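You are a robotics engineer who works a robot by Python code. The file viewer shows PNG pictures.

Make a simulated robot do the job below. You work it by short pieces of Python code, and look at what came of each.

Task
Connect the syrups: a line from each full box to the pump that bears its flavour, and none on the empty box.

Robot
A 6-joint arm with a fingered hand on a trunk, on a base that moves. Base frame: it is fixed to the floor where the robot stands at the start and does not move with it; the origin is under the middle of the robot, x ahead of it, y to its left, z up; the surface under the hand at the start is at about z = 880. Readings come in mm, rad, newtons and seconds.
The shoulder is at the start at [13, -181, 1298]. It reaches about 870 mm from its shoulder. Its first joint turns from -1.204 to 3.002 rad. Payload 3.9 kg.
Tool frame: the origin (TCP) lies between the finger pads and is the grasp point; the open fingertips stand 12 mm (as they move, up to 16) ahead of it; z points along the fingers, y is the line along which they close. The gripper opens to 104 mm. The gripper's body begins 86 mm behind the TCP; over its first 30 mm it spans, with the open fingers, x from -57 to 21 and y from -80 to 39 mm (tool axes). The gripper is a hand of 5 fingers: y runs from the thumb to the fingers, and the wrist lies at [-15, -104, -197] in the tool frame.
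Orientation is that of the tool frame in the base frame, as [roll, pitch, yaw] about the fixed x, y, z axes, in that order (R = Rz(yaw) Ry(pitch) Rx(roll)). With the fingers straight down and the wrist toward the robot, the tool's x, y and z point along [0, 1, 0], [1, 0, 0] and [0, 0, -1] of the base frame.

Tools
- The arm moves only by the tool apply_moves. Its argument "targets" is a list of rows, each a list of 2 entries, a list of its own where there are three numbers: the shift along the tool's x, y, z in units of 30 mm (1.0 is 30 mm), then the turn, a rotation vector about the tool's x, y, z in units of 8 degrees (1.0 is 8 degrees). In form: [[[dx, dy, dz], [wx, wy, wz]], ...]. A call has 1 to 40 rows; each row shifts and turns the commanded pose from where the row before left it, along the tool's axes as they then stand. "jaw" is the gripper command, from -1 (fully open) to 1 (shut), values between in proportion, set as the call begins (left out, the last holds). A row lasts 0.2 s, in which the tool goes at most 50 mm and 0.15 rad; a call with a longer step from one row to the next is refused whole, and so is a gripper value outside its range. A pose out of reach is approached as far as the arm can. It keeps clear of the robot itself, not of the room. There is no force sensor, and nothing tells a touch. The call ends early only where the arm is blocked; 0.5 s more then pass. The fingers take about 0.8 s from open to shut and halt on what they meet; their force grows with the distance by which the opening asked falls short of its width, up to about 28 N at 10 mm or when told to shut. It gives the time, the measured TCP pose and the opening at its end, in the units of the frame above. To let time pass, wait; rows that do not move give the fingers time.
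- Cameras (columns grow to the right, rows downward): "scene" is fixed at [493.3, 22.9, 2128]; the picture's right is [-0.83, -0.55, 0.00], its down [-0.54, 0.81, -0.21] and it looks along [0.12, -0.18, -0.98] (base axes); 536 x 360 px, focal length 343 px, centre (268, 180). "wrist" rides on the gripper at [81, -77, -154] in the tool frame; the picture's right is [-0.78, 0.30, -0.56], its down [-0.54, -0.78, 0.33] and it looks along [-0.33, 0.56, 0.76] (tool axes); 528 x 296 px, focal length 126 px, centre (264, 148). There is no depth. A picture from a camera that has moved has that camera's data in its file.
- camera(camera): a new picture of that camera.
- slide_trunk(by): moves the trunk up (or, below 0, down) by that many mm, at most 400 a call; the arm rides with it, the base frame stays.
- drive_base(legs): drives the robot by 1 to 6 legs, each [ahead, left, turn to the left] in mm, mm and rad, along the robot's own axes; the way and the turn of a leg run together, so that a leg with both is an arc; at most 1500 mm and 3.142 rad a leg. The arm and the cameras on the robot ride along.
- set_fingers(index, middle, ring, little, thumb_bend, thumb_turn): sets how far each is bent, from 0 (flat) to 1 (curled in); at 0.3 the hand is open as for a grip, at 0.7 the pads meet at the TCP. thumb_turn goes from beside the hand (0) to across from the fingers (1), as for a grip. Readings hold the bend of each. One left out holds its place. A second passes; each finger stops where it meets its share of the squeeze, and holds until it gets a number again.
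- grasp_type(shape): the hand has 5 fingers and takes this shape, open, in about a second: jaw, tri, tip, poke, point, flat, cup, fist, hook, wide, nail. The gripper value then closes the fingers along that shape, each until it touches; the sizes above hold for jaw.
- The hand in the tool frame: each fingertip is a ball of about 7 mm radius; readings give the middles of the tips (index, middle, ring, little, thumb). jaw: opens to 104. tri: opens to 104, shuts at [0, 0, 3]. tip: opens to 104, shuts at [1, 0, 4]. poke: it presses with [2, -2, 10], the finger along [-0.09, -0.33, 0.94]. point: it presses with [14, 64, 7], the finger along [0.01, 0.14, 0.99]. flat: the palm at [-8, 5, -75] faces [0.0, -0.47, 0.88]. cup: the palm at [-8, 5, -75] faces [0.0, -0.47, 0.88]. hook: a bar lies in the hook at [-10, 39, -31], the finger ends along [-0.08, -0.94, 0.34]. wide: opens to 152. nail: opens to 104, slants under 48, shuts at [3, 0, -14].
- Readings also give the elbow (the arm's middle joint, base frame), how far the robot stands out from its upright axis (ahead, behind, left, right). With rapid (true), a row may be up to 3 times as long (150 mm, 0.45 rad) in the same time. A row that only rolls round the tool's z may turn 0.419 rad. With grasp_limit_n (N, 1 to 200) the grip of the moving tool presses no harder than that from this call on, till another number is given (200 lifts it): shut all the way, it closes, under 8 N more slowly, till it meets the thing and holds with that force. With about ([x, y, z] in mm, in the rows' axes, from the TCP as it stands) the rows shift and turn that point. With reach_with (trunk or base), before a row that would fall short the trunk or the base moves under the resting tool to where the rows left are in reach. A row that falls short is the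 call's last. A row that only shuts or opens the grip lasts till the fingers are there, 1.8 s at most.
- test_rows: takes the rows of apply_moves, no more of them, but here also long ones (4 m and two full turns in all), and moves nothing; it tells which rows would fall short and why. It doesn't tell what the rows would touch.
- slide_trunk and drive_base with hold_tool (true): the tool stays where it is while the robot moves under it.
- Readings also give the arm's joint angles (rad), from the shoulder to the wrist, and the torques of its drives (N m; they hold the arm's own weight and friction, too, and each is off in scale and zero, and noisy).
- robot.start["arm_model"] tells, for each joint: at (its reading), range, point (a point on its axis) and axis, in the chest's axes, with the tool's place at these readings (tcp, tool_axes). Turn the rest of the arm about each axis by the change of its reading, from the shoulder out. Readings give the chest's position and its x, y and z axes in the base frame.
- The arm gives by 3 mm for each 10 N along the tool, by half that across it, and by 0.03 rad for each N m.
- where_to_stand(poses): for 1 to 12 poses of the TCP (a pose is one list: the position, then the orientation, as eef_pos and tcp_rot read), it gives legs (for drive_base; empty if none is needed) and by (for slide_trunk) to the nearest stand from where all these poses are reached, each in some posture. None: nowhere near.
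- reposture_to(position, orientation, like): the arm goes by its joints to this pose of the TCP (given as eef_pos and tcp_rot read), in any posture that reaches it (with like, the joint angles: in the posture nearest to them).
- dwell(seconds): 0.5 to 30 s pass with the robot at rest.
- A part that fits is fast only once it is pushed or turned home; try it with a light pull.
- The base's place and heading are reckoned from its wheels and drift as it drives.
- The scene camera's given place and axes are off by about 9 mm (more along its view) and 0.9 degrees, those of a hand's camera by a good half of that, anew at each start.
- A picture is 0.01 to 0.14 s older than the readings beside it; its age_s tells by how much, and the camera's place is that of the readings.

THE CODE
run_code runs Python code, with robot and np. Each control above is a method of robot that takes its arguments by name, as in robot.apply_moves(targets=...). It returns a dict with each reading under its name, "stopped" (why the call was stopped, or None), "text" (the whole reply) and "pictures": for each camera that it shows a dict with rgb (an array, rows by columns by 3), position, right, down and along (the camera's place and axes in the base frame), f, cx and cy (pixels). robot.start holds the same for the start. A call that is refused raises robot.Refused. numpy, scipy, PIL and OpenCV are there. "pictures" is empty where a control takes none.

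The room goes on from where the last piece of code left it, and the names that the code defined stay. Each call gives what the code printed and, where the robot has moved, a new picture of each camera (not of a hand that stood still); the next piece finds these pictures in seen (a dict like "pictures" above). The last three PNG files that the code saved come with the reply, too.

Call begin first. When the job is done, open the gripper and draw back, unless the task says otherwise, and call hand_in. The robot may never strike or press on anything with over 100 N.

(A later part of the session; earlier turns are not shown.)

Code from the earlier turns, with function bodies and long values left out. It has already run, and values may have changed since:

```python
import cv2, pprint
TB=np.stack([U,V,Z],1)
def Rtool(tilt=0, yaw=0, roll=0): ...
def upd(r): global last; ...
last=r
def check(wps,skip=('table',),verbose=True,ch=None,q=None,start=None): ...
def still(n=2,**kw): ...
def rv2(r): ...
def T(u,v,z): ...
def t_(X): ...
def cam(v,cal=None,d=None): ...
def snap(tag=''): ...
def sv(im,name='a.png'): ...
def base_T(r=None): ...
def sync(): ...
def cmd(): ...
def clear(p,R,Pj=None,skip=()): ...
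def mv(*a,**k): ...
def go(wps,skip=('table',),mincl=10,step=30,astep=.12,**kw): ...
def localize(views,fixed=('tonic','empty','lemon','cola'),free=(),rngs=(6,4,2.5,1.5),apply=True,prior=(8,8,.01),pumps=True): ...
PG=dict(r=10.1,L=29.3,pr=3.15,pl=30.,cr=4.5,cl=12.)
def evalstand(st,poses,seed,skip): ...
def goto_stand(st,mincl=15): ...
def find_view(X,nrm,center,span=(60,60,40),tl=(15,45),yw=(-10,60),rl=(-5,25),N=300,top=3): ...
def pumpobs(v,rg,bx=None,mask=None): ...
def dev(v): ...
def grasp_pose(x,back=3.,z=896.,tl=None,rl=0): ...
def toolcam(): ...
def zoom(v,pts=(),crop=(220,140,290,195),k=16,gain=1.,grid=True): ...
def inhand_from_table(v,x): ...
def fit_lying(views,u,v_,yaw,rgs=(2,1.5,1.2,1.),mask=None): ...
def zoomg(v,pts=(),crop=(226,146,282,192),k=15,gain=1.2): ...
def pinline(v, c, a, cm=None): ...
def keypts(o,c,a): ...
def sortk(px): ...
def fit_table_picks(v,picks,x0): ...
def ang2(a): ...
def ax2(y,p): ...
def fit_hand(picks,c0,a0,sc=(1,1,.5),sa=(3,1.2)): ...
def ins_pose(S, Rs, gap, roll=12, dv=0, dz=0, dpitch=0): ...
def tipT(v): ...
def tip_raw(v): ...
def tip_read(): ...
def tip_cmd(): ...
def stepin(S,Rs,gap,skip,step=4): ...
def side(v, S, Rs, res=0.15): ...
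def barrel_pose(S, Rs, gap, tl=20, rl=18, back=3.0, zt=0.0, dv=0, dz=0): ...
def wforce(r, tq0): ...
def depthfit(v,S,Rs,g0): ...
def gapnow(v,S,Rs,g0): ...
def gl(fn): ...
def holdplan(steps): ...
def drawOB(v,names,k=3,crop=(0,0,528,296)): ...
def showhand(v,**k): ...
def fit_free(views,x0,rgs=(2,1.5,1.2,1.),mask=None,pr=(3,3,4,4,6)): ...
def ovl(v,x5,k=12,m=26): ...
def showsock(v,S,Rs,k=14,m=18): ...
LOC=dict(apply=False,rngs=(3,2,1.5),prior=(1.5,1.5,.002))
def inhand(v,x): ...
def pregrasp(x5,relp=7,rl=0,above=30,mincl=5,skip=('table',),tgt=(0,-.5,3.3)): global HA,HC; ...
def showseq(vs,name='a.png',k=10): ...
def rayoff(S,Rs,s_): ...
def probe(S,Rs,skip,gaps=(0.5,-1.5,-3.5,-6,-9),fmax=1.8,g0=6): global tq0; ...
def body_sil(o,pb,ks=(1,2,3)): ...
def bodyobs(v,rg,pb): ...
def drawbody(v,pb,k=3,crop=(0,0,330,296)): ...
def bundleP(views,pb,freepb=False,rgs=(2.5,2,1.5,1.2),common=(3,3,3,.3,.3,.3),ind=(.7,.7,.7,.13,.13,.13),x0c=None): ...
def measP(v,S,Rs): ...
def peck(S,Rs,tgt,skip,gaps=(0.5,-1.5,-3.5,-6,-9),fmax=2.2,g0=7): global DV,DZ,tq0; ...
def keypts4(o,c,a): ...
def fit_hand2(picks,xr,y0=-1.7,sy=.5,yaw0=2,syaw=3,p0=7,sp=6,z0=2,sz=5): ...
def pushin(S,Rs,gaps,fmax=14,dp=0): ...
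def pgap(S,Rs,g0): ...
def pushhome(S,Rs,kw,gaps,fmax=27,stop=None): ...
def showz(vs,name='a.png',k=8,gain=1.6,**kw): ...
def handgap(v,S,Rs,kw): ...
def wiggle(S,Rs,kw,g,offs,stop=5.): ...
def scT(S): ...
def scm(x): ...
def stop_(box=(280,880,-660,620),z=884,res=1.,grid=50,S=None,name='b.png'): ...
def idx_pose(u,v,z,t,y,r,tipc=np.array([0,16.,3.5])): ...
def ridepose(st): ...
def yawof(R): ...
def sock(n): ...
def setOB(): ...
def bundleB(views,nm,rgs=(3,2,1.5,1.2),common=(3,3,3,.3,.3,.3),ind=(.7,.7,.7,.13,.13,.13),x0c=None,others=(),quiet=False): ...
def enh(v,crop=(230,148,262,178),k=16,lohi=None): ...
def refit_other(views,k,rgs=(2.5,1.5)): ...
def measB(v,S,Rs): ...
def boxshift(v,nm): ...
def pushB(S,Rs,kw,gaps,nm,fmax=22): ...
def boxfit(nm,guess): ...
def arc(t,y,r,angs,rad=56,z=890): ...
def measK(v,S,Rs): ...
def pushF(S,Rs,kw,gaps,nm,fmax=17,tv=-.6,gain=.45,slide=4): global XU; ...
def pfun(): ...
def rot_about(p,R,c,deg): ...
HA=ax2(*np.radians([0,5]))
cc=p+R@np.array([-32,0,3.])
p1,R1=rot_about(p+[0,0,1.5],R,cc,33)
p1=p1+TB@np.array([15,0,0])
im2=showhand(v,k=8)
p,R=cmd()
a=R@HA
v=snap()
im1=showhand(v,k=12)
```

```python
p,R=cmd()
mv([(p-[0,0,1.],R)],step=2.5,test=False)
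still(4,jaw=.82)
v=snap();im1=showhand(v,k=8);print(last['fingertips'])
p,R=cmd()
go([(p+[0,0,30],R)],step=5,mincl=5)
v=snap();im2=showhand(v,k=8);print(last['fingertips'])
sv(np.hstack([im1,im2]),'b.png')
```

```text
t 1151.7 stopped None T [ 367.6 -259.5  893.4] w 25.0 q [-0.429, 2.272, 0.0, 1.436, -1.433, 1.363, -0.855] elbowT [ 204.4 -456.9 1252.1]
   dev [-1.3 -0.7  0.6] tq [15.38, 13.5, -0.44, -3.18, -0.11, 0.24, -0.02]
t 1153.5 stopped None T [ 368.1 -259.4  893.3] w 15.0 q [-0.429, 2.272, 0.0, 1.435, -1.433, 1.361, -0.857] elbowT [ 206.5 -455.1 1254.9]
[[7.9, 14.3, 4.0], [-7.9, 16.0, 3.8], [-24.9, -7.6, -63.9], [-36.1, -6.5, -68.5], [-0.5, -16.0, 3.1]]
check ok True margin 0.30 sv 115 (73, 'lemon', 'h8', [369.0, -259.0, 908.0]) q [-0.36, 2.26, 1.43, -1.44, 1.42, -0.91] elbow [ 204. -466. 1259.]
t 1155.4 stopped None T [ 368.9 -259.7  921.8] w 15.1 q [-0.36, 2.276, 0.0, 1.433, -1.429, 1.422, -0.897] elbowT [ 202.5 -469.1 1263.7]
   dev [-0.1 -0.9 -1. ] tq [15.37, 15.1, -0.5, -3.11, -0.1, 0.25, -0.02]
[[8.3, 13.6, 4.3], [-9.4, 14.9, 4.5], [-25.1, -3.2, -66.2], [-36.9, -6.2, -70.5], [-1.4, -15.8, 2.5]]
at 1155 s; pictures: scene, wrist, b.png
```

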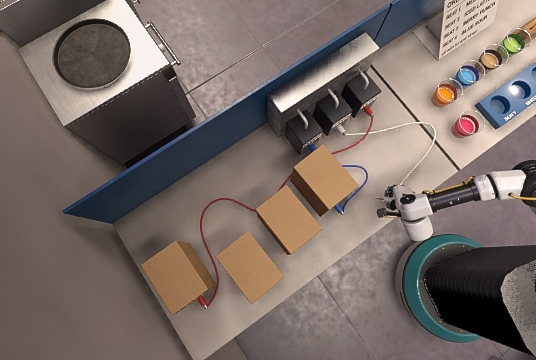

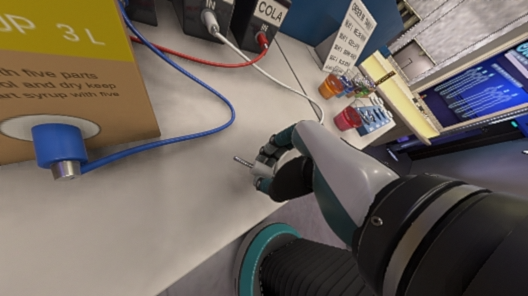

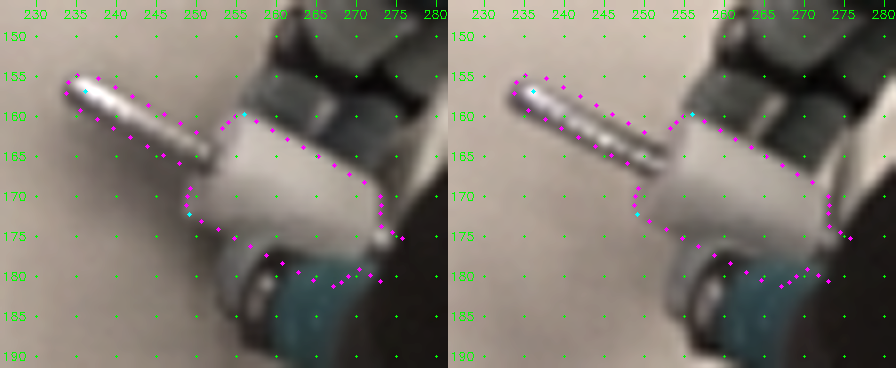

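```python
HC=np.array([.3,-1,3.]);HA=ax2(*np.radians([-.5,5]))
S,Rs=sock('tonic');RL=12
kw=dict(tl=27,rl=14,back=3,zt=3,dv=0,dz=0)
poses=[ins_pose(S,Rs,g,12) for g in (56,28,-22)]+[barrel_pose(S,Rs,g,**kw) for g in (12,-5)]
print(57-last['trunk travel left (down, up)'][1],base_T())
for st in [(-263,-210,76,-195),(-280,-210,76,-195),(-280,-210,80,-195),(-290,-200,78,-175),(-280,-200,80,-170),(-300,-200,76,-170)]:
    E,m,sm,cl,qs=evalstand(st,poses,last['joint angles'],('table','tonic'));print(st,E,round(m,2),round(sm),cl,np.round(qs[0],2),np.round(qs[-1],2))
pc=(T(345,-258,930),Rtool(5,20,12))
check([pc],start=cmd())
for vv in range(-260,100,30):
    print(vv,clear(T(345,vv,930),pc[1],None,('table',)),clear(T(335,vv,930),pc[1],None,('table',)))
```

```text
-195.0 (-263.1878158117995, -543.6669707878852, 75.90069194461658)
(-263, -210, 76, -195) 0 0.31 102 (4, 'tonic', 'h3') [-0.4  2.2  1.4 -1.1  1.5 -0.4] [-0.4  2.2  1.3 -1.3  1.4 -0.1]
(-280, -210, 76, -195) 0 0.32 96 (4, 'tonic', 'h3') [-0.4  2.2  1.3 -1.1  1.5 -0.4] [-0.5  2.2  1.2 -1.3  1.4 -0.2]
(-280, -210, 80, -195) 0 0.36 87 (4, 'tonic', 'h3') [-0.2  2.1  1.3 -1.2  1.6 -0.4] [-0.3  2.1  1.3 -1.5  1.5 -0.2]
(-290, -200, 78, -175) 0 0.4 88 (4, 'tonic', 'h3') [-0.4  2.1  1.3 -1.2  1.6 -0.4] [-0.5  2.1  1.2 -1.4  1.4 -0.2]
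(-280, -200, 80, -170) 0 0.41 86 (4, 'tonic', 'h3') [-0.3  2.   1.4 -1.3  1.6 -0.3] [-0.4  2.1  1.3 -1.5  1.4 -0.1]
(-300, -200, 76, -170) 0 0.33 86 (4, 'tonic', 'h3') [-0.5  2.2  1.2 -1.1  1.5 -0.5] [-0.6  2.2  1.2 -1.3  1.3 -0.2]
check ok True margin 0.31 sv 111 (60, 'lemon', 'h8', [349.0, -258.0, 929.0]) q [-0.31, 2.2, 1.38, -1.22, 1.49, -0.65] elbow [ 213. -484. 1251.]
-260 (62, 'lemon', 'h8') (69, 'lemon', 'h8')
-230 (54, 'lemon', 'h8') (63, 'lemon', 'h8')
-200 (54, 'lemon', 'h8') (62, 'lemon', 'h8')
-170 (54, 'lemon', 'h8') (62, 'lemon', 'h8')
-140 (54, 'lemon', 'h8') (62, 'lemon', 'h8')
-110 (54, 'lemon', 'h8') (59, 'tonic', 'h8')
-80 (37, 'tonic', 'h8') (41, 'tonic', 'h8')
-50 (28, 'tonic', 'h8') (33, 'tonic', 'h8')
-20 (28, 'tonic', 'h8') (33, 'tonic', 'h8')
10 (28, 'tonic', 'h8') (33, 'tonic', 'h8')
40 (28, 'tonic', 'h8') (33, 'tonic', 'h8')
70 (28, 'tonic', 'h8') (33, 'tonic', 'h8')
at 1155 s; pictures: none, as the robot has not moved
```

```python
go([pc],step=8,astep=.07)
b=base_T()
goto_stand((b[0]-5,b[1]+170,76));sync()
v=snap();localize([v],**LOC);print(t_(cmd()[0]),last['fingertips'])
sv(showhand(v,k=8),'a.png');im=stop_((280,760,-640,200),res=.8)
```

```text
check ok True margin 0.31 sv 111 (60, 'lemon', 'h8', [349.0, -258.0, 929.0]) q [-0.31, 2.2, 1.38, -1.22, 1.49, -0.65] elbow [ 213. -484. 1251.]
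t 1157.4 stopped None T [ 343.7 -257.6  930.9] w 15.7 q [-0.302, 2.208, 0.0, 1.389, -1.22, 1.497, -0.639] elbowT [ 208.8 -486.2 1254.3]
   dev [-1.3  0.4  0.9] tq [15.68, 15.04, -0.3, -2.65, 0.17, 0.28, -0.01]
drive clearance (43, 'tonic', 'h8')
t 1159.8 stopped None T [340.4 -88.6 929.8] w 13.3 q [-0.302, 2.208, 0.0, 1.389, -1.22, 1.497, -0.639] elbowT [ 209.6 -317.9 1255.6]
base [-266.5 -374.8   76.1]
loc n 103 med 0.20 corr [-2.1  0.4] yaw -0.12 {}
[341.5 -87.7 930. ] [[8.3, 13.6, 4.3], [-8.5, 14.7, 3.4], [-25.1, -3.2, -66.2], [-36.9, -6.2, -70.5], [-1.1, -15.0, 2.7]]
at 1160 s; pictures: scene, wrist, a.png, b.png
```

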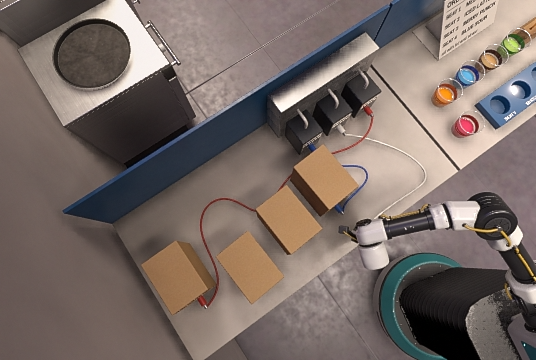

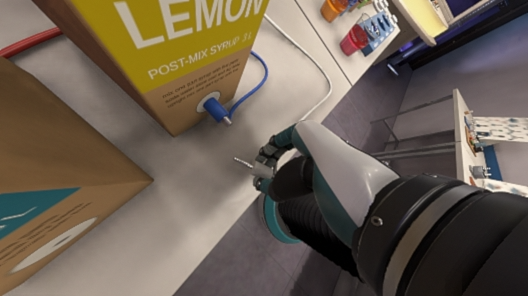

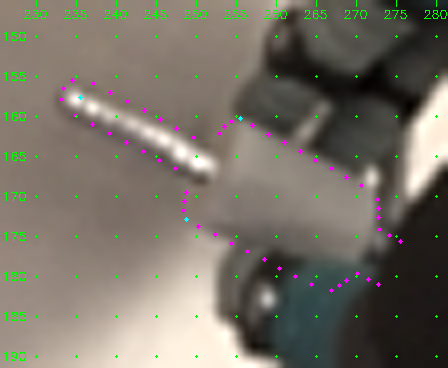

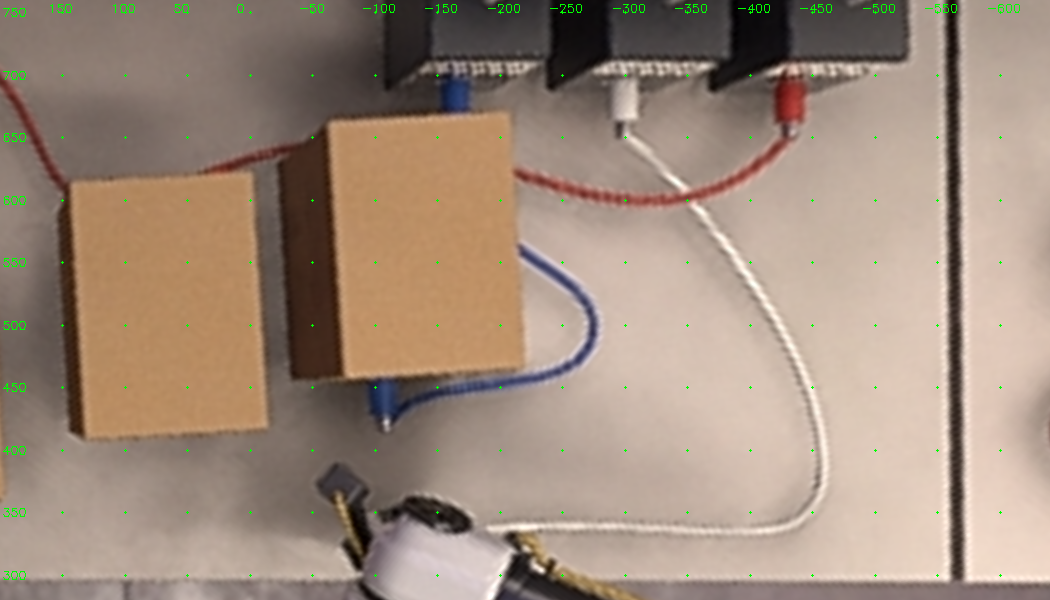

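```python
goto_stand((-274,-214,76));sync()
v=snap();localize([v],**LOC);print(t_(cmd()[0]),last['fingertips'])
sv(showhand(v,k=8),'a.png');im=stop_((280,760,-640,200),res=.8)
```

```text
drive clearance (31, 'tonic', 'h8')
t 1161.9 stopped None T [330.4  71.8 930.4] w 13.3 q [-0.304, 2.21, 0.0, 1.388, -1.218, 1.497, -0.639] elbowT [ 197.6 -158.7 1253.9]
base [-279.7 -212.    76.1]
loc n 96 med 0.15 corr [-0.7  1. ] yaw -0.17 {}
[331.9  71.2 930. ] [[8.1, 14.5, 3.5], [-9.7, 14.3, 3.6], [-25.1, -3.2, -66.2], [-36.9, -6.2, -70.5], [-0.4, -17.3, 2.1]]
at 1162 s; pictures: scene, wrist, a.png, b.png
```

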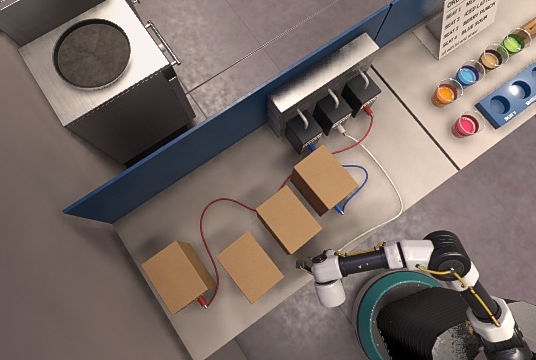

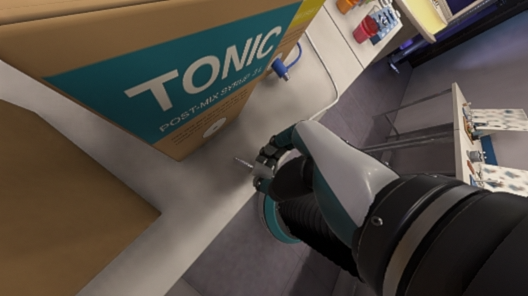

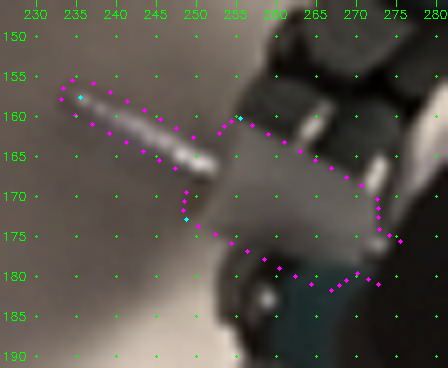

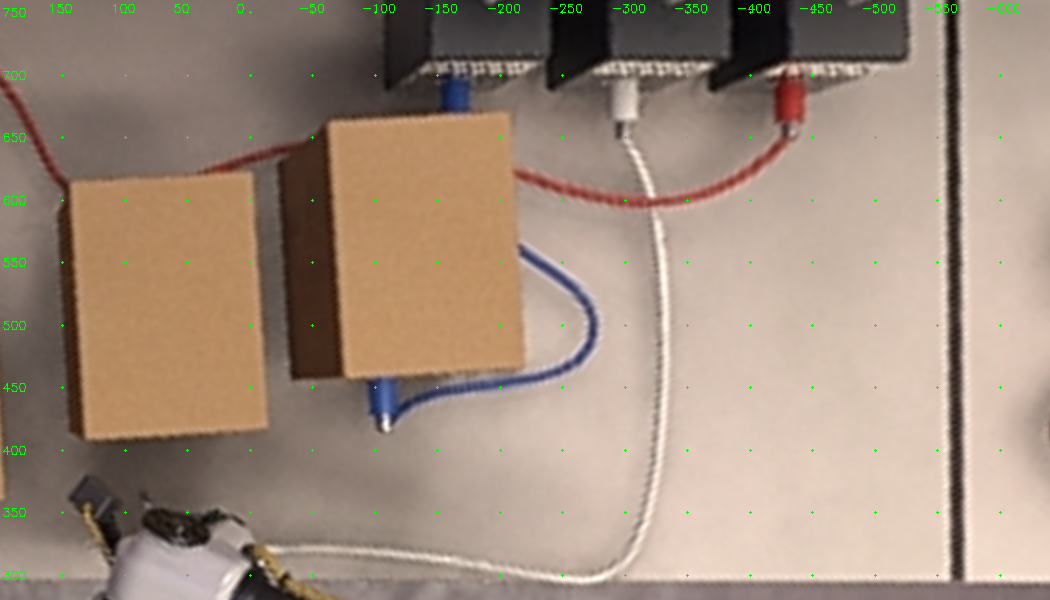

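```python
name='tonic';SK=('table',name);S,Rs=sock(name);vs=[]
for g in (54,42,30):
    go([ins_pose(S,Rs,g,RL)],skip=SK,step=8,astep=.07);vs.append(snap())
XCB=bundleB(vs,name)
for w in vs: print(Rs.T@(tipT(w)[0]-S))
ims=[enh(w,crop=(230,148,280,184),k=12) for w in (vs[0],vs[2])]
sv(np.hstack(ims),'a.png')
sv(showsock(vs[2],S,Rs),'b.png')
```

```text
check ok True margin 0.32 sv 113 (27, 'tonic', 'h8', [322.0, 74.0, 927.0]) q [-0.39, 2.24, 1.31, -1.07, 1.54, -0.41] elbow [ 197. -135. 1250.]
t 1163.3 stopped None T [322.6  74.8 928.3] w 13.3 q [-0.384, 2.251, 0.0, 1.325, -1.065, 1.543, -0.403] elbowT [ 196.4 -138.2 1253.2]
   dev [0.4 0.6 1.3] tq [15.48, 15.36, -0.41, -3.25, 0.49, 0.36, -0.05]
check ok True margin 0.32 sv 115 (23, 'tonic', 'h8', [334.0, 75.0, 927.0]) q [-0.41, 2.24, 1.26, -1.06, 1.54, -0.45] elbow [ 197. -132. 1247.]
t 1164.2 stopped None T [333.8  74.9 927.2] w 13.3 q [-0.41, 2.251, 0.0, 1.272, -1.056, 1.545, -0.445] elbowT [ 194.2 -134.5 1250.4]
   dev [-0.4  0.1  0.2] tq [15.67, 15.5, -0.35, -3.26, 0.43, 0.2, -0.01]
check ok True margin 0.32 sv 113 (21, 'tonic', 'h8', [346.0, 76.0, 927.0]) q [-0.44, 2.24, 1.21, -1.05, 1.54, -0.49] elbow [ 198. -128. 1244.]
t 1165.0 stopped None T [345.5  75.7 927. ] w 13.3 q [-0.431, 2.251, 0.0, 1.223, -1.051, 1.546, -0.483] elbowT [ 194.8 -130.7 1247.2]
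   dev [-0.6  0.2  0. ] tq [16.87, 14.34, -0.49, -2.9, 0.26, 0.29, 0.09]
n [44, 45, 34] med 0.10 common [-1.05, 1.82, 1.42, -0.04, -0.27, -0.33] sd [0.4, 0.46, 0.43, 0.15, 0.1, 0.14]
[-53.6   0.3   1.5]
[-41.9   1.    1.6]
[-29.8   1.7   1.1]
at 1165 s; pictures: scene, wrist, a.png, b.png
```

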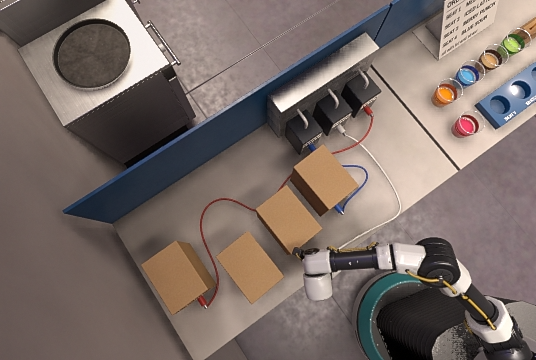

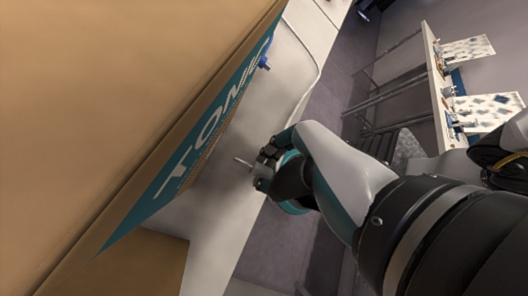

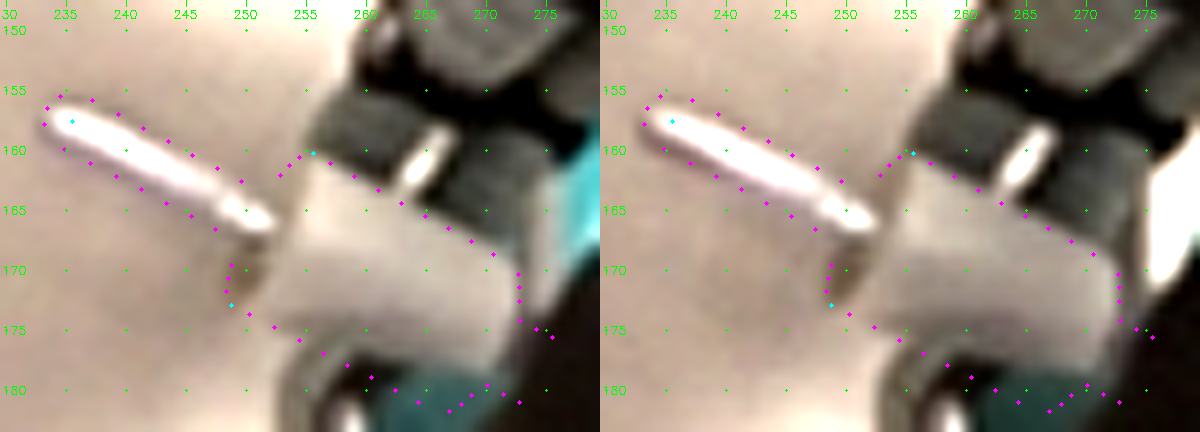

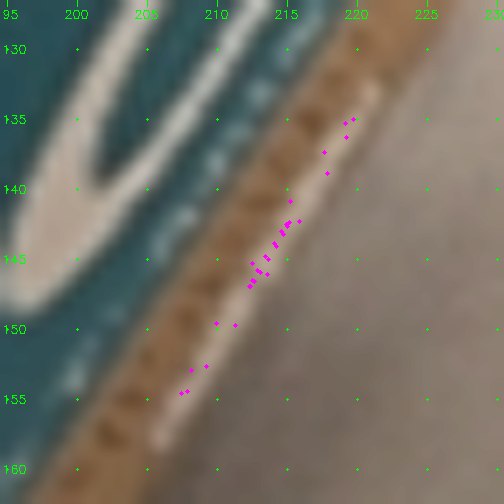

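```python
XCB=bundleB([v]+vs,name)
for w in vs: print(Rs.T@(tipT(w)[0]-S))
print([sum(len(o[1]) for o in w['ob']) for w in [v]+vs])
a=np.mean([w['rgb'].astype(float) for w in vs],0);wm=dict(vs[0]);wm['rgb']=a.astype(np.uint8)
ims=[enh(wm,crop=(230,148,280,184),k=12,lohi=(40,150)),enh(v,crop=(230,148,280,184),k=12,lohi=(40,150))]
sv(np.hstack(ims),'a.png')
sv(np.hstack([cv2.resize(showsock(w,S,Rs),(500,500)) for w in (v,vs[0])]),'b.png')
```

```text
n [48, 44, 45, 34] med 0.10 common [-1.01, 1.63, 1.24, -0.02, -0.27, -0.37] sd [0.35, 0.39, 0.37, 0.12, 0.09, 0.13]
[-53.5   0.3   1.5]
[-41.9   1.    1.6]
[-29.8   1.8   1.1]
[48, 44, 45, 34]
at 1165 s; pictures: a.png, b.png
```

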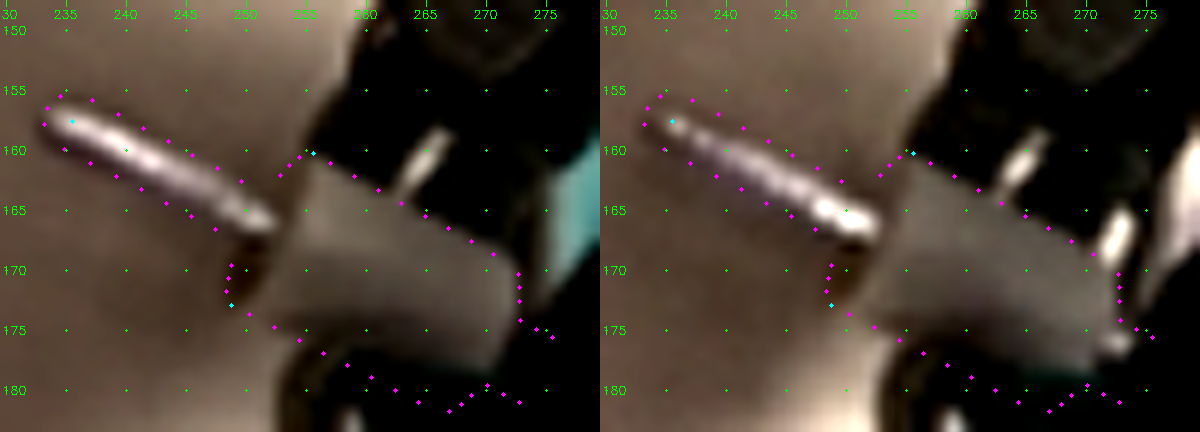

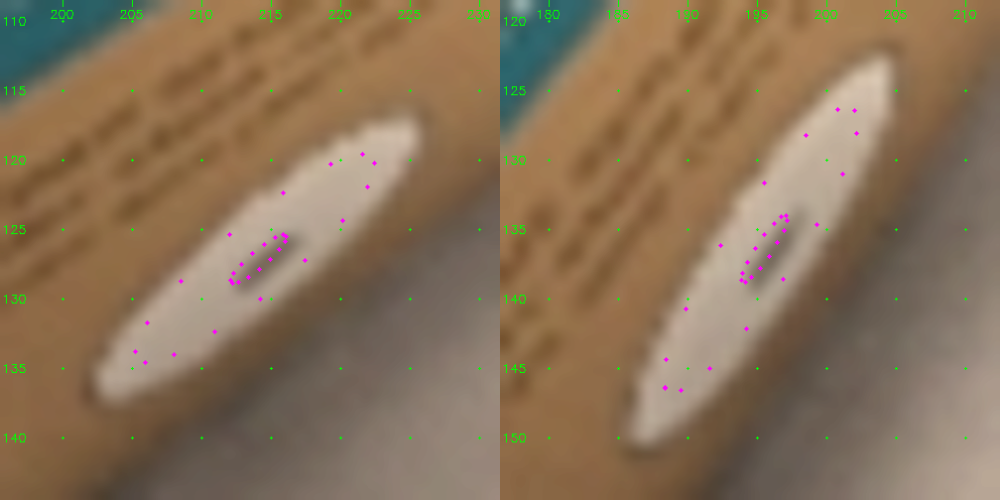

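```python
e0=np.mean([Rs.T@(tipT(w)[0]-S) for w in vs[1:]],0)
HC,HA=fit_hand2(np.array([(235.2,157.6),(255.4,160.4),(248.6,172.8)]),272.6,y0=-1,sy=.6,yaw0=-.5,syaw=1.3,p0=5,sp=1.5,z0=3,sz=1.2)
MEAS=measK;DV=-e0[1];DZ=-e0[2];print(DV,DZ)
vv=[]
for g in (22,15,9,5):
    go([ins_pose(S,Rs,g,RL,DV,DZ)],skip=SK,step=4,mincl=3);w=snap();vv.append(w);e=measK(w,S,Rs);print(g,e,np.degrees(ang2(Rs.T@tipT(w)[1])))
    if g>5: DV-=.5*e[1];DZ-=.5*e[2]
sv(showsock(w,S,Rs),'b.png');sv(enh(w,crop=(230,148,280,184),k=12,lohi=(30,150)),'a.png')
```

```text
in hand [ 0.5 -1.1  3.1 -0.5  5.1] res [ 0.2  0.  -0.2 -0.5 -0.2  0.4  0.  -0.1] tip [45.  -1.5  7.1] sd tip z 1.3
-1.399767597807717 -1.3190158341096776
check ok True margin 0.33 sv 111 (20, 'tonic', 'h8', [354.0, 74.0, 926.0]) q [-0.45, 2.24, 1.18, -1.05, 1.54, -0.51] elbow [ 199. -127. 1241.]
t 1165.7 stopped None T [353.3  75.2 926.8] w 13.3 q [-0.445, 2.244, 0.0, 1.196, -1.052, 1.546, -0.506] elbowT [ 198.2 -129.9 1244.7]
   dev [-0.7  0.7  1. ] tq [17.05, 14.6, -0.38, -3.01, 0.25, 0.31, 0.06]
22 [-21.6  -0.9   1. ] [ 0.  -0.1]
check ok True margin 0.32 sv 109 (19, 'tonic', 'h8', [361.0, 75.0, 925.0]) q [-0.47, 2.24, 1.15, -1.05, 1.54, -0.54] elbow [ 200. -124. 1239.]
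t 1166.5 stopped None T [361.5  75.9 925.8] w 13.3 q [-0.464, 2.248, 0.0, 1.161, -1.042, 1.546, -0.532] elbowT [ 195.7 -126.5 1240.8]
   dev [0.5 0.5 0.5] tq [16.03, 15.32, -0.49, -3.47, 0.44, 0.2, -0.03]
15 [-15.7   0.9   0.3] [ 0.  -0.1]
check ok True margin 0.32 sv 108 (19, 'tonic', 'h8', [367.0, 75.0, 925.0]) q [-0.48, 2.24, 1.13, -1.04, 1.54, -0.56] elbow [ 200. -122. 1237.]
t 1167.3 stopped None T [367.3  74.9 925.8] w 13.3 q [-0.478, 2.248, 0.0, 1.134, -1.038, 1.548, -0.553] elbowT [ 199.9 -125.9 1239.7]
   dev [ 0.3 -0.3  0.7] tq [16.19, 15.34, -0.4, -3.42, 0.42, 0.18, -0.03]
9 [-7.8 -0.8 -0.5] [ 0.1 -0.1]
check ok True margin 0.32 sv 107 (19, 'tonic', 'h8', [371.0, 76.0, 925.0]) q [-0.5, 2.24, 1.11, -1.03, 1.54, -0.57] elbow [ 200. -120. 1236.]
t 1168.0 stopped None T [371.1  75.3 925.5] w 13.3 q [-0.485, 2.25, 0.0, 1.119, -1.033, 1.55, -0.565] elbowT [ 201.2 -122.2 1239.2]
   dev [ 0.1 -0.6  0.1] tq [17.25, 15.28, -0.51, -3.38, 0.34, 0.3, -0.03]
5 [-6.3  0.2 -0.5] [-0. -0.]
at 1168 s; pictures: scene, wrist, b.png, a.png
```

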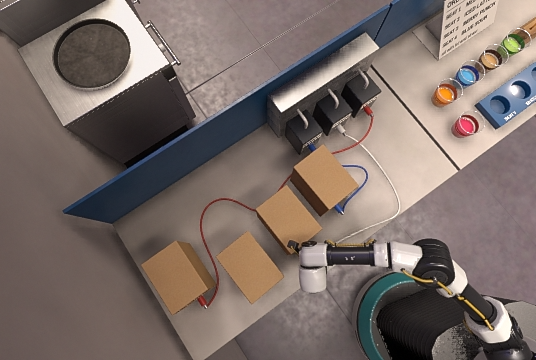

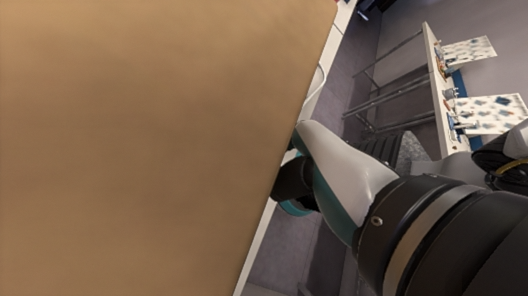

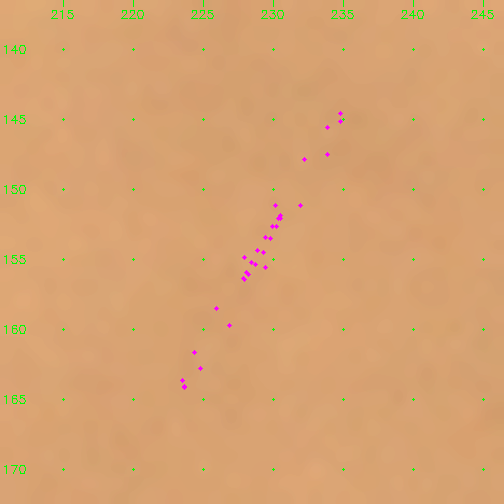

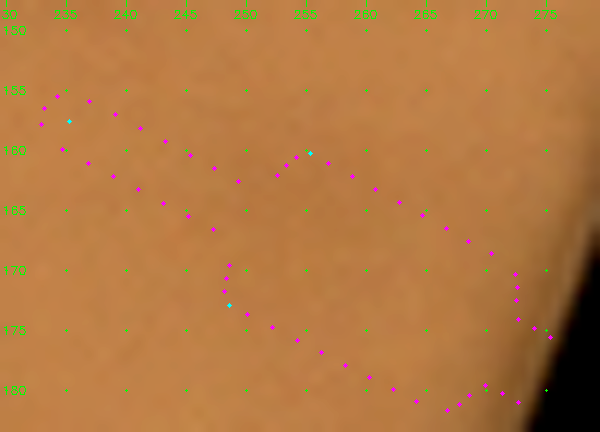

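```python
tq0=np.array(last['joint torques'])
r=pushin(S,Rs,(1,-1,-3,-5.5,-8),fmax=2.2)
```

```text
t 1168.7 stopped None T [375.5  75.7 925.9] w 13.3 q [-0.496, 2.25, 0.0, 1.098, -1.03, 1.55, -0.581] elbowT [ 199.  -120.8 1238.6]
   dev [ 0.6 -0.3  0.5] tq [16.25, 14.67, -0.39, -3.56, 0.41, 0.25, -0.01]
   gap 1 F [-0.  -0.2  0.7] tip [-1.2  0.2  0.4] [8.1, 14.5, 3.5] [-0.4, -17.3, 2.1]
t 1169.2 stopped None T [378.   77.  926.7] w 13.3 q [-0.503, 2.251, 0.0, 1.087, -1.025, 1.55, -0.588] elbowT [ 199.6 -119.7 1235.4]
   dev [1.1 0.8 1.3] tq [16.29, 15.21, -0.52, -3.56, 0.3, 0.24, -0.06]
   gap -1 F [-0.3 -0.   0.7] tip [ 0.9 -0.1 -0.9] [8.1, 14.5, 3.5] [-0.4, -17.3, 2.1]
t 1170.0 stopped None T [378.9  76.2 925.7] w 13.3 q [-0.508, 2.251, 0.0, 1.079, -1.025, 1.55, -0.595] elbowT [ 200.5 -118.4 1237.1]
   dev [ 0.  -0.   0.3] tq [16.15, 15.14, -0.39, -3.6, 0.41, 0.27, -0.06]
   gap -3 F [ 0.1 -0.2  0.5] tip [4.6 1.  0.7] [8.1, 14.5, 3.5] [-0.4, -17.3, 2.1]
t 1170.9 stopped None T [381.2  77.2 924.1] w 13.3 q [-0.515, 2.253, 0.0, 1.066, -1.021, 1.55, -0.604] elbowT [ 197.8 -118.6 1234.2]
   dev [-0.3  0.8 -1.3] tq [16.03, 15.07, -0.47, -3.54, 0.36, 0.26, -0.05]
   gap -5.5 F [-0.1 -0.1  0.8] tip [6.5 0.7 0.3] [8.1, 14.5, 3.5] [-0.4, -17.3, 2.1]
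t 1171.7 stopped None T [383.5  76.1 925.3] w 13.3 q [-0.524, 2.255, 0.0, 1.052, -1.016, 1.55, -0.613] elbowT [ 199.3 -114.  1235.8]
   dev [-0.5 -0.4 -0.1] tq [16.65, 14.86, -0.53, -3.64, 0.32, 0.22, -0.04]
   gap -8 F [-0.4 -0.1  0.5] tip [9.4 0.5 1. ] [8.1, 14.5, 3.5] [-0.4, -17.3, 2.1]
at 1172 s; pictures: scene, wrist
```

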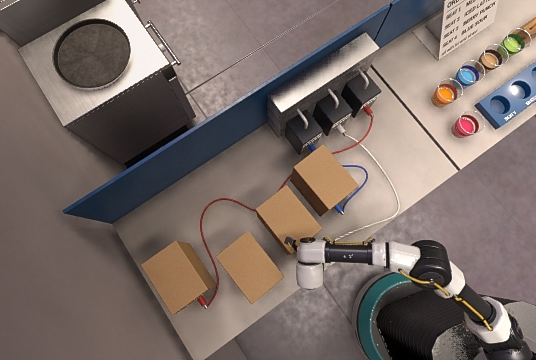

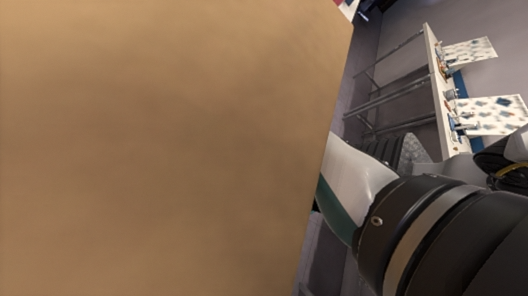

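```python
r=pushin(S,Rs,(-11,-14,-17,-19.5,-22),fmax=6.5)
```

```text
t 1172.2 stopped None T [384.4  76.4 925.1] w 13.3 q [-0.529, 2.255, 0.0, 1.042, -1.011, 1.552, -0.621] elbowT [ 196.4 -113.7 1235.7]
   dev [-2.5 -0.3 -0.3] tq [16.62, 15.01, -0.54, -4.18, -0.02, -0.12, 0.03]
   gap -11 F [-2.5 -0.4  0.8] tip [11.5  0.4  1. ] [8.1, 14.5, 3.5] [-0.4, -17.3, 2.1]
t 1173.1 stopped None T [387.8  76.  925.8] w 13.4 q [-0.539, 2.255, 0.0, 1.026, -1.005, 1.553, -0.634] elbowT [ 201.1 -114.8 1233.3]
   dev [-2.1 -0.9  0.4] tq [16.5, 14.58, -0.5, -4.76, -0.69, -0.56, 0.16]
   gap -14 F [-5.9  0.1  2.1] tip [12.  -0.8 -0.8] [8.7, 12.7, 3.8] [-0.4, -17.3, 2.1]
t 1173.9 stopped None T [390.5  76.9 926.5] w 13.4 q [-0.546, 2.257, 0.0, 1.012, -1.002, 1.555, -0.644] elbowT [ 199.3 -112.7 1229.3]
   dev [-2.4 -0.1  1.1] tq [17.42, 13.5, -0.55, -4.73, -0.9, -0.45, 0.29]
   gap -17 F [-6.4  1.2  1.8] tip [14.5  0.2 -0.2] [8.7, 12.7, 3.8] [-0.4, -17.3, 2.1]
t 1174.5 stopped None T [392.8  77.1 926.8] w 13.4 q [-0.553, 2.258, 0.0, 0.998, -0.997, 1.555, -0.654] elbowT [ 200.7 -111.3 1230.1]
   dev [-2.6 -0.1  1.4] tq [17.65, 13.3, -0.4, -4.9, -0.89, -0.38, 0.2]
   gap -19.5 F [-6.1  1.3  1.3] tip [16.9  0.2  0.6] [8.7, 12.7, 3.8] [-0.4, -17.3, 2.1]
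t 1175.1 stopped None T [394.2  76.8 926.2] w 13.3 q [-0.565, 2.258, 0.0, 0.983, -0.988, 1.557, -0.667] elbowT [ 200.  -110.8 1230.8]
   dev [-3.7 -0.5  0.8] tq [16.61, 12.98, -0.6, -5.69, -1.39, -1.03, 0.33]
   gap -22 F [-9.7  0.9  3.1] tip [17.5  0.1 -1.3] [8.7, 12.7, 3.8] [-2.5, -17.3, 3.4]
FORCE
at 1175 s; pictures: scene, wrist
```

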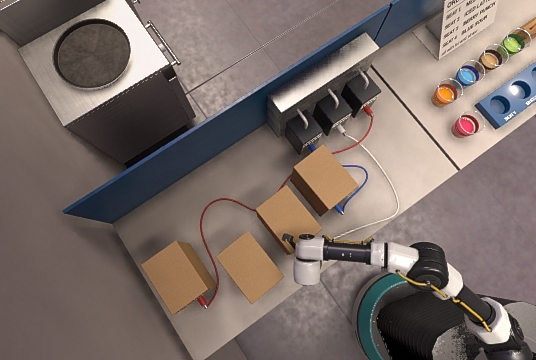

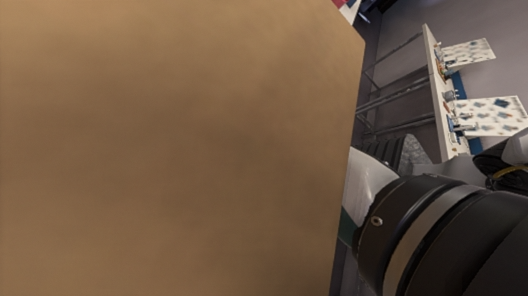

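```python
mv([ins_pose(S,Rs,-18.5,RL,DV,DZ)],step=2,test=False);print(Rs.T@wforce(last,tq0))
still(3,jaw=.45)
p,R=cmd()
p1=p-R[:,2]*28-TB@Rs[:,0]*4;p2=p1-TB@Rs[:,0]*60
mv([(p1,R)],step=7,test=False);mv([(p2,R)],step=12,test=False)
w=snap();XB2=bundleB([w],name,x0c=XCB,common=(2,2,1,.1,.1,.1));print(XB2-XCB)
sv(side(w,S,Rs),'a.png')
```

```text
t 1176.0 stopped None T [393.2  77.4 927.2] w 13.4 q [-0.555, 2.258, 0.0, 0.998, -0.997, 1.555, -0.653] elbowT [ 199.6 -112.5 1229.7]
   dev [-1.2  0.2  1.8] tq [17.79, 14.05, -0.44, -4.06, -0.5, -0.26, 0.23]
[-4.4  0.7  1.5]
t 1177.8 stopped None T [394.6  78.2 926.4] w 28.1 q [-0.553, 2.258, 0.0, 1.0, -1.0, 1.553, -0.651] elbowT [ 199.6 -112.5 1229.7]
t 1179.3 stopped None T [388.5  69.5 952.7] w 28.1 q [-0.464, 2.251, 0.0, 1.035, -1.042, 1.613, -0.641] elbowT [ 198.7 -124.2 1244.4]
   dev [ 0.2 -1.5  0. ] tq [15.93, 15.98, -0.41, -3.57, 0.36, 0.23, -0.06]
t 1180.8 stopped None T [328.   67.9 954.3] w 28.1 q [-0.325, 2.244, 0.0, 1.304, -1.084, 1.609, -0.435] elbowT [ 193.2 -150.9 1263.9]
   dev [-0.4  0.2  1.6] tq [15.85, 14.69, -0.4, -3.09, 0.29, 0.39, -0.06]
n [50] med 0.07 common [-2.09, 0.6, 2.2, -0.03, -0.28, -0.38] sd [0.66, 0.69, 0.59, 0.09, 0.09, 0.09]
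[-1.1 -1.   1.  -0.  -0.  -0. ]
at 1181 s; pictures: scene, wrist, a.png
```

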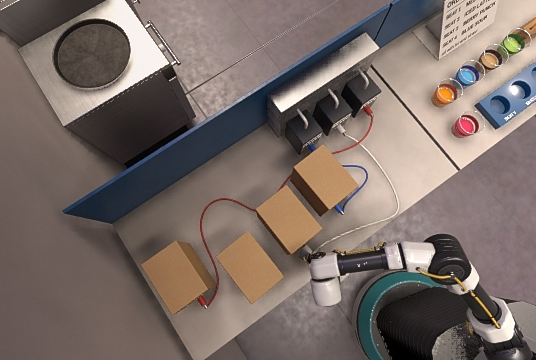

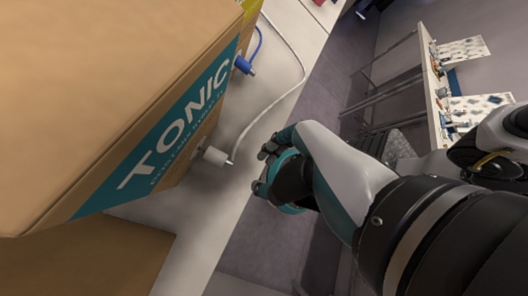

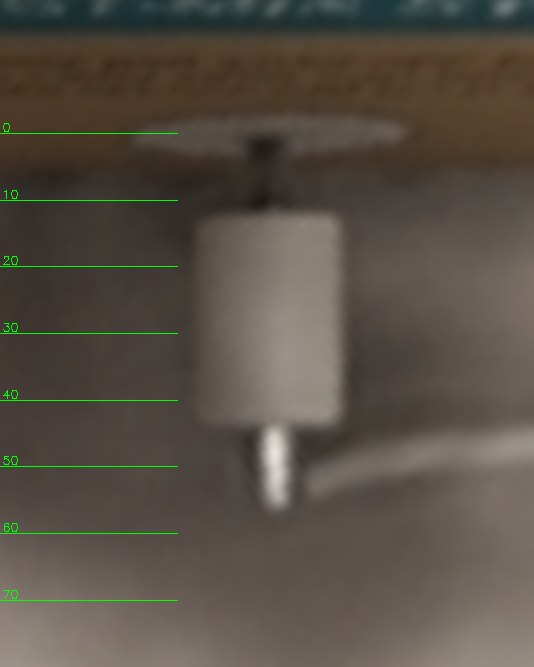

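```python
upd(robot.grasp_type(shape='tip'));still(3,jaw=.5)
kw=dict(tl=27,rl=14,back=3,zt=3,dv=DV,dz=DZ)
pb,Rb=barrel_pose(S,Rs,12,**kw)
ph=pb-Rb[:,2]*30
p,R=cmd()
go([(ph-TB@Rs[:,0]*20,Rb),(ph,Rb)],skip=SK,step=10,astep=.1)
w=snap();XCB=bundleB([w],name,x0c=XB2,common=(1,1,1,.1,.1,.1))
c_=cam(w);C=S-Rs[:,0]*(12+PG['L']/2);print('barrel centre in tool',c_['R'].T@(C-c_['p']),last['fingertips'])
sv(side(w,S,Rs),'a.png')
```

```text
t 1181.7 stopped None T [328.3  67.6 954.5] w 98.3 q [-0.323, 2.243, 0.0, 1.302, -1.084, 1.611, -0.436] elbowT [ 192.  -149.4 1258.1]
t 1183.6 stopped None T [328.3  67.6 954.5] w 24.0 q [-0.323, 2.243, 0.0, 1.302, -1.084, 1.609, -0.436] elbowT [ 192.  -149.4 1258.1]
check ok True margin 0.30 sv 116 (56, 'tonic', 'h8', [334.0, 68.0, 952.0]) q [-0.33, 2.25, 1.38, -1.36, 1.46, -0.11] elbow [ 192. -143. 1262.]
t 1185.5 stopped None T [376.8  70.4 951.8] w 25.7 q [-0.326, 2.267, 0.0, 1.389, -1.344, 1.466, -0.103] elbowT [ 189.3 -142.9 1264.7]
   dev [-0.3 -0.3  0.6] tq [14.94, 15.47, -0.48, -3.27, 0.11, 0.18, -0.03]
n [68] med 0.14 common [-1.34, 0.96, 2.0, -0.02, -0.27, -0.41] sd [0.58, 0.58, 0.58, 0.09, 0.08, 0.09]
barrel centre in tool [ 3.3 -1.1 34.4] [[-0.3, 20.3, 3.7], [-10.2, -3.6, -47.3], [-25.2, -6.7, -55.4], [-37.5, -8.0, -60.4], [-0.7, -21.3, 3.5]]
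at 1186 s; pictures: scene, wrist, a.png
```

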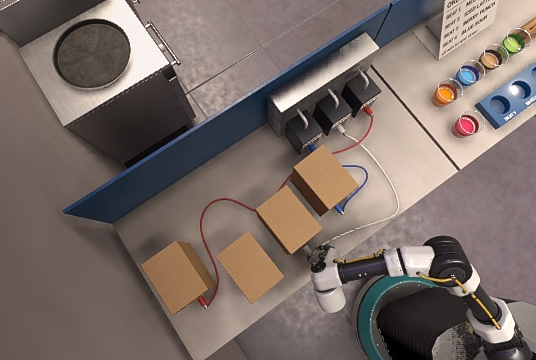

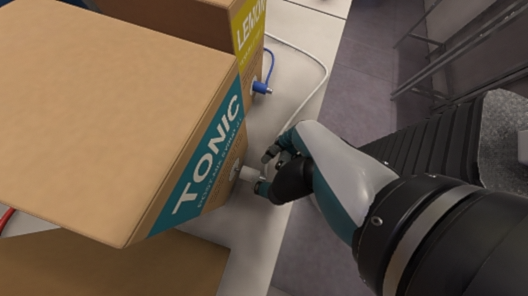

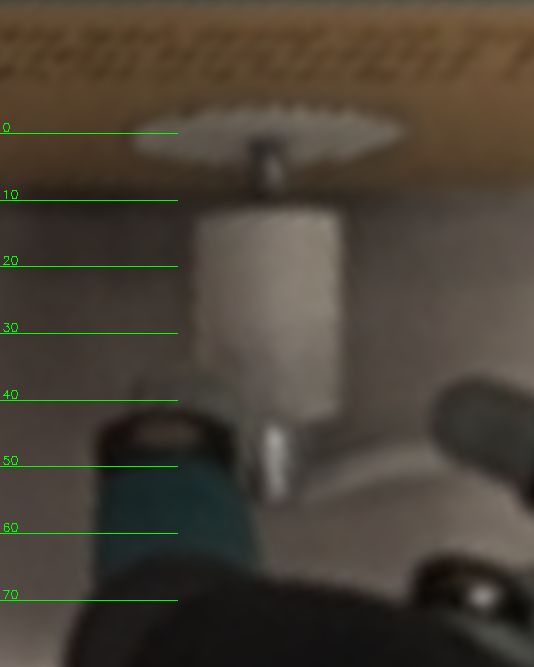

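```python
go([barrel_pose(S,Rs,11.5,**kw)],skip=SK,step=6,mincl=5)
tq0=np.array(last['joint torques'])
still(4,jaw=.92);print(Rs.T@wforce(last,tq0),last['fingertips'])
w=snap();XCB=bundleB([w],name,x0c=XCB,common=(1,.6,.6,.05,.05,.1),ind=(.3,.3,.3,.05,.05,.05));XU=XCB.copy()
r=pushF(S,Rs,kw,(10,8.5,7,5.5,4,3,2,1,0),name)
sv(side(r[-1],S,Rs),'a.png')
```

```text
check ok True margin 0.30 sv 115 (40, 'tonic', 'h8', [391.0, 78.0, 925.0]) q [-0.43, 2.26, 1.32, -1.33, 1.39, -0.13] elbow [ 194. -125. 1251.]
t 1187.1 stopped None T [390.7  76.8 925.9] w 25.7 q [-0.422, 2.274, 0.0, 1.328, -1.319, 1.398, -0.119] elbowT [ 194.2 -126.9 1254.9]
   dev [-0.2 -1.1  0.7] tq [16.99, 14.87, -0.48, -2.89, -0.02, 0.2, -0.03]
t 1188.5 stopped None T [391.   79.3 927.1] w 16.7 q [-0.421, 2.274, 0.0, 1.33, -1.321, 1.398, -0.119] elbowT [ 191.6 -127.6 1253.8]
[-0.3  1.4  0.6] [[1.6, 12.6, 2.9], [-9.1, -3.0, -55.7], [-24.3, -6.1, -63.1], [-35.4, -6.0, -68.8], [-0.3, -15.1, 1.4]]
n [54] med 0.12 common [0.06, 1.98, 0.71, -0.02, -0.3, -0.41] sd [0.3, 0.29, 0.29, 0.05, 0.05, 0.08]
  cmd 10 dv -1.0 dz -1.7 F [-2.2  1.   0.7] hand gap 11.8 box slid -0.2
  cmd 8.5 dv -0.2 dz -1.5 F [-5.8 -0.3  0.4] hand gap 11.6 box slid 0.9
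  cmd 7 dv -0.1 dz -1.3 F [-7.8  0.2  1.3] hand gap 10.9 box slid 0.5
  cmd 5.5 dv 0.3 dz -0.9 F [-9.2 -1.   0.6] hand gap 10.1 box slid 2.0
  cmd 4 dv 0.1 dz -0.8 F [-11.7   0.    0.4] hand gap 9.3 box slid 1.6
  cmd 3 dv 0.4 dz -0.7 F [-13.3   0.2   1.5] hand gap 8.8 box slid 1.4
  cmd 2 dv 0.7 dz -0.2 F [-13.8  -0.2  -1.2] hand gap 8.1 box slid 2.1
  cmd 1 dv 0.9 dz -0.5 F [-11.4   0.3   0.6] hand gap 5.0 box slid 1.0
  cmd 0 dv 1.3 dz -0.4 F [-10.6  -0.1  -0.1] hand gap 5.0 box slid 1.2
at 1193 s; pictures: scene, wrist, a.png
```

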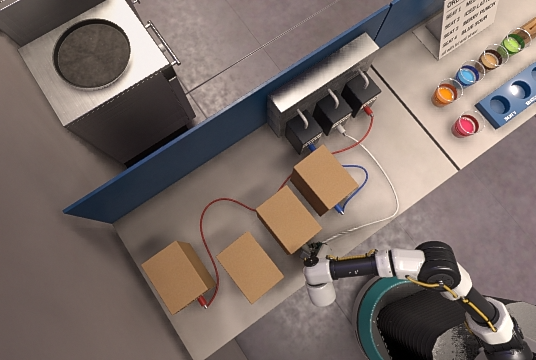

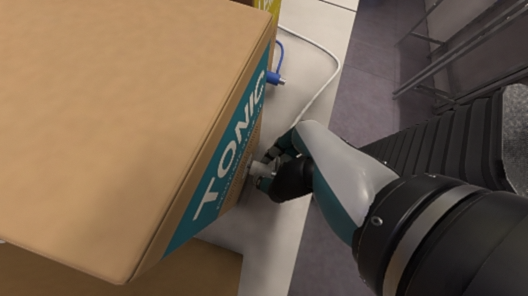

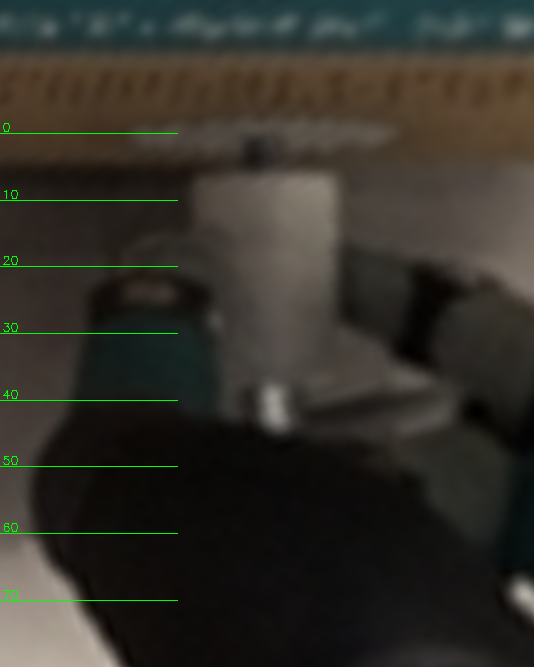

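```python
r=pushF(S,Rs,kw,(-1.5,-3,-4.5,-6,-7,-8,-9),name,fmax=14.5,slide=3)
sv(side(r[-1],S,Rs),'a.png');print(last['fingertips'])
```

```text
cmd -1.5 dv 1.5 dz -0.4 F [-11.3  -0.7  -0.4] hand gap 3.8 box slid 2.0
  cmd -3 dv 1.5 dz -0.5 F [-11.4  -0.1   1.3] hand gap 2.0 box slid 0.4
  cmd -4.5 dv 1.7 dz -0.1 F [-10.9  -1.1  -0.6] hand gap 0.7 box slid 1.8
  cmd -6 dv 1.5 dz -0.3 F [-11.7  -0.1   0.7] hand gap -1.1 box slid 1.8
  cmd -7 dv 1.7 dz -0.1 F [-13.3   0.4  -0.8] hand gap -1.4 box slid 1.7
  cmd -8 dv 2.2 dz -0.3 F [-14.7  -0.7  -1.1] hand gap -1.6 box slid 1.5
[[0.3, 14.1, 2.5], [-8.7, -1.6, -59.2], [-25.3, -4.3, -63.7], [-37.3, -4.9, -69.8], [0.0, -14.0, 2.1]]
at 1196 s; pictures: scene, wrist, a.png
```

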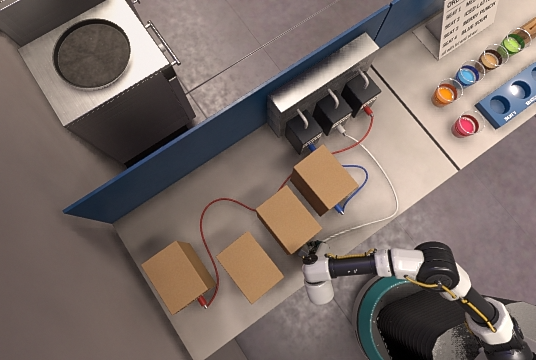

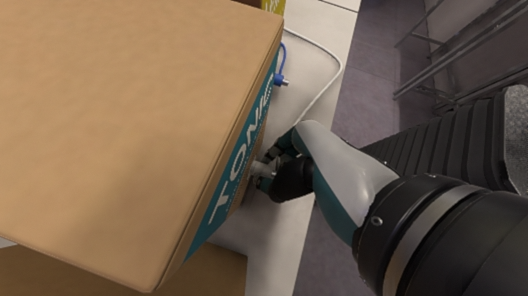

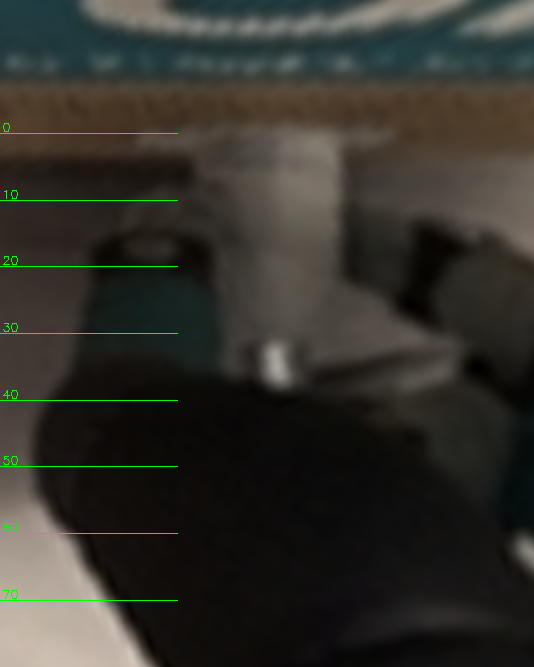

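```python
r=pushF(S,Rs,kw,(-4,-1,1,2.5),name,gain=0)
sv(side(r[-1],S,Rs),'a.png');print(last['fingertips'])
```

```text
cmd -4 dv 2.1 dz -0.7 F [-9.  -1.7  0.3] hand gap -2.0 box slid -0.3
  cmd -1 dv 2.1 dz -0.6 F [-2.8 -0.7 -1.6] hand gap -1.0 box slid 0.1
  cmd 1 dv 2.1 dz -1.1 F [ 0.8 -2.7 -0.5] hand gap -0.2 box slid 0.9
  cmd 2.5 dv 2.1 dz -1.2 F [ 4.8 -3.1 -1. ] hand gap -0.2 box slid -0.5
[[0.3, 14.1, 2.5], [-8.7, -1.6, -59.2], [-25.3, -4.3, -63.7], [-37.3, -4.9, -69.8], [2.2, -15.1, 2.7]]
at 1198 s; pictures: scene, wrist, a.png
```

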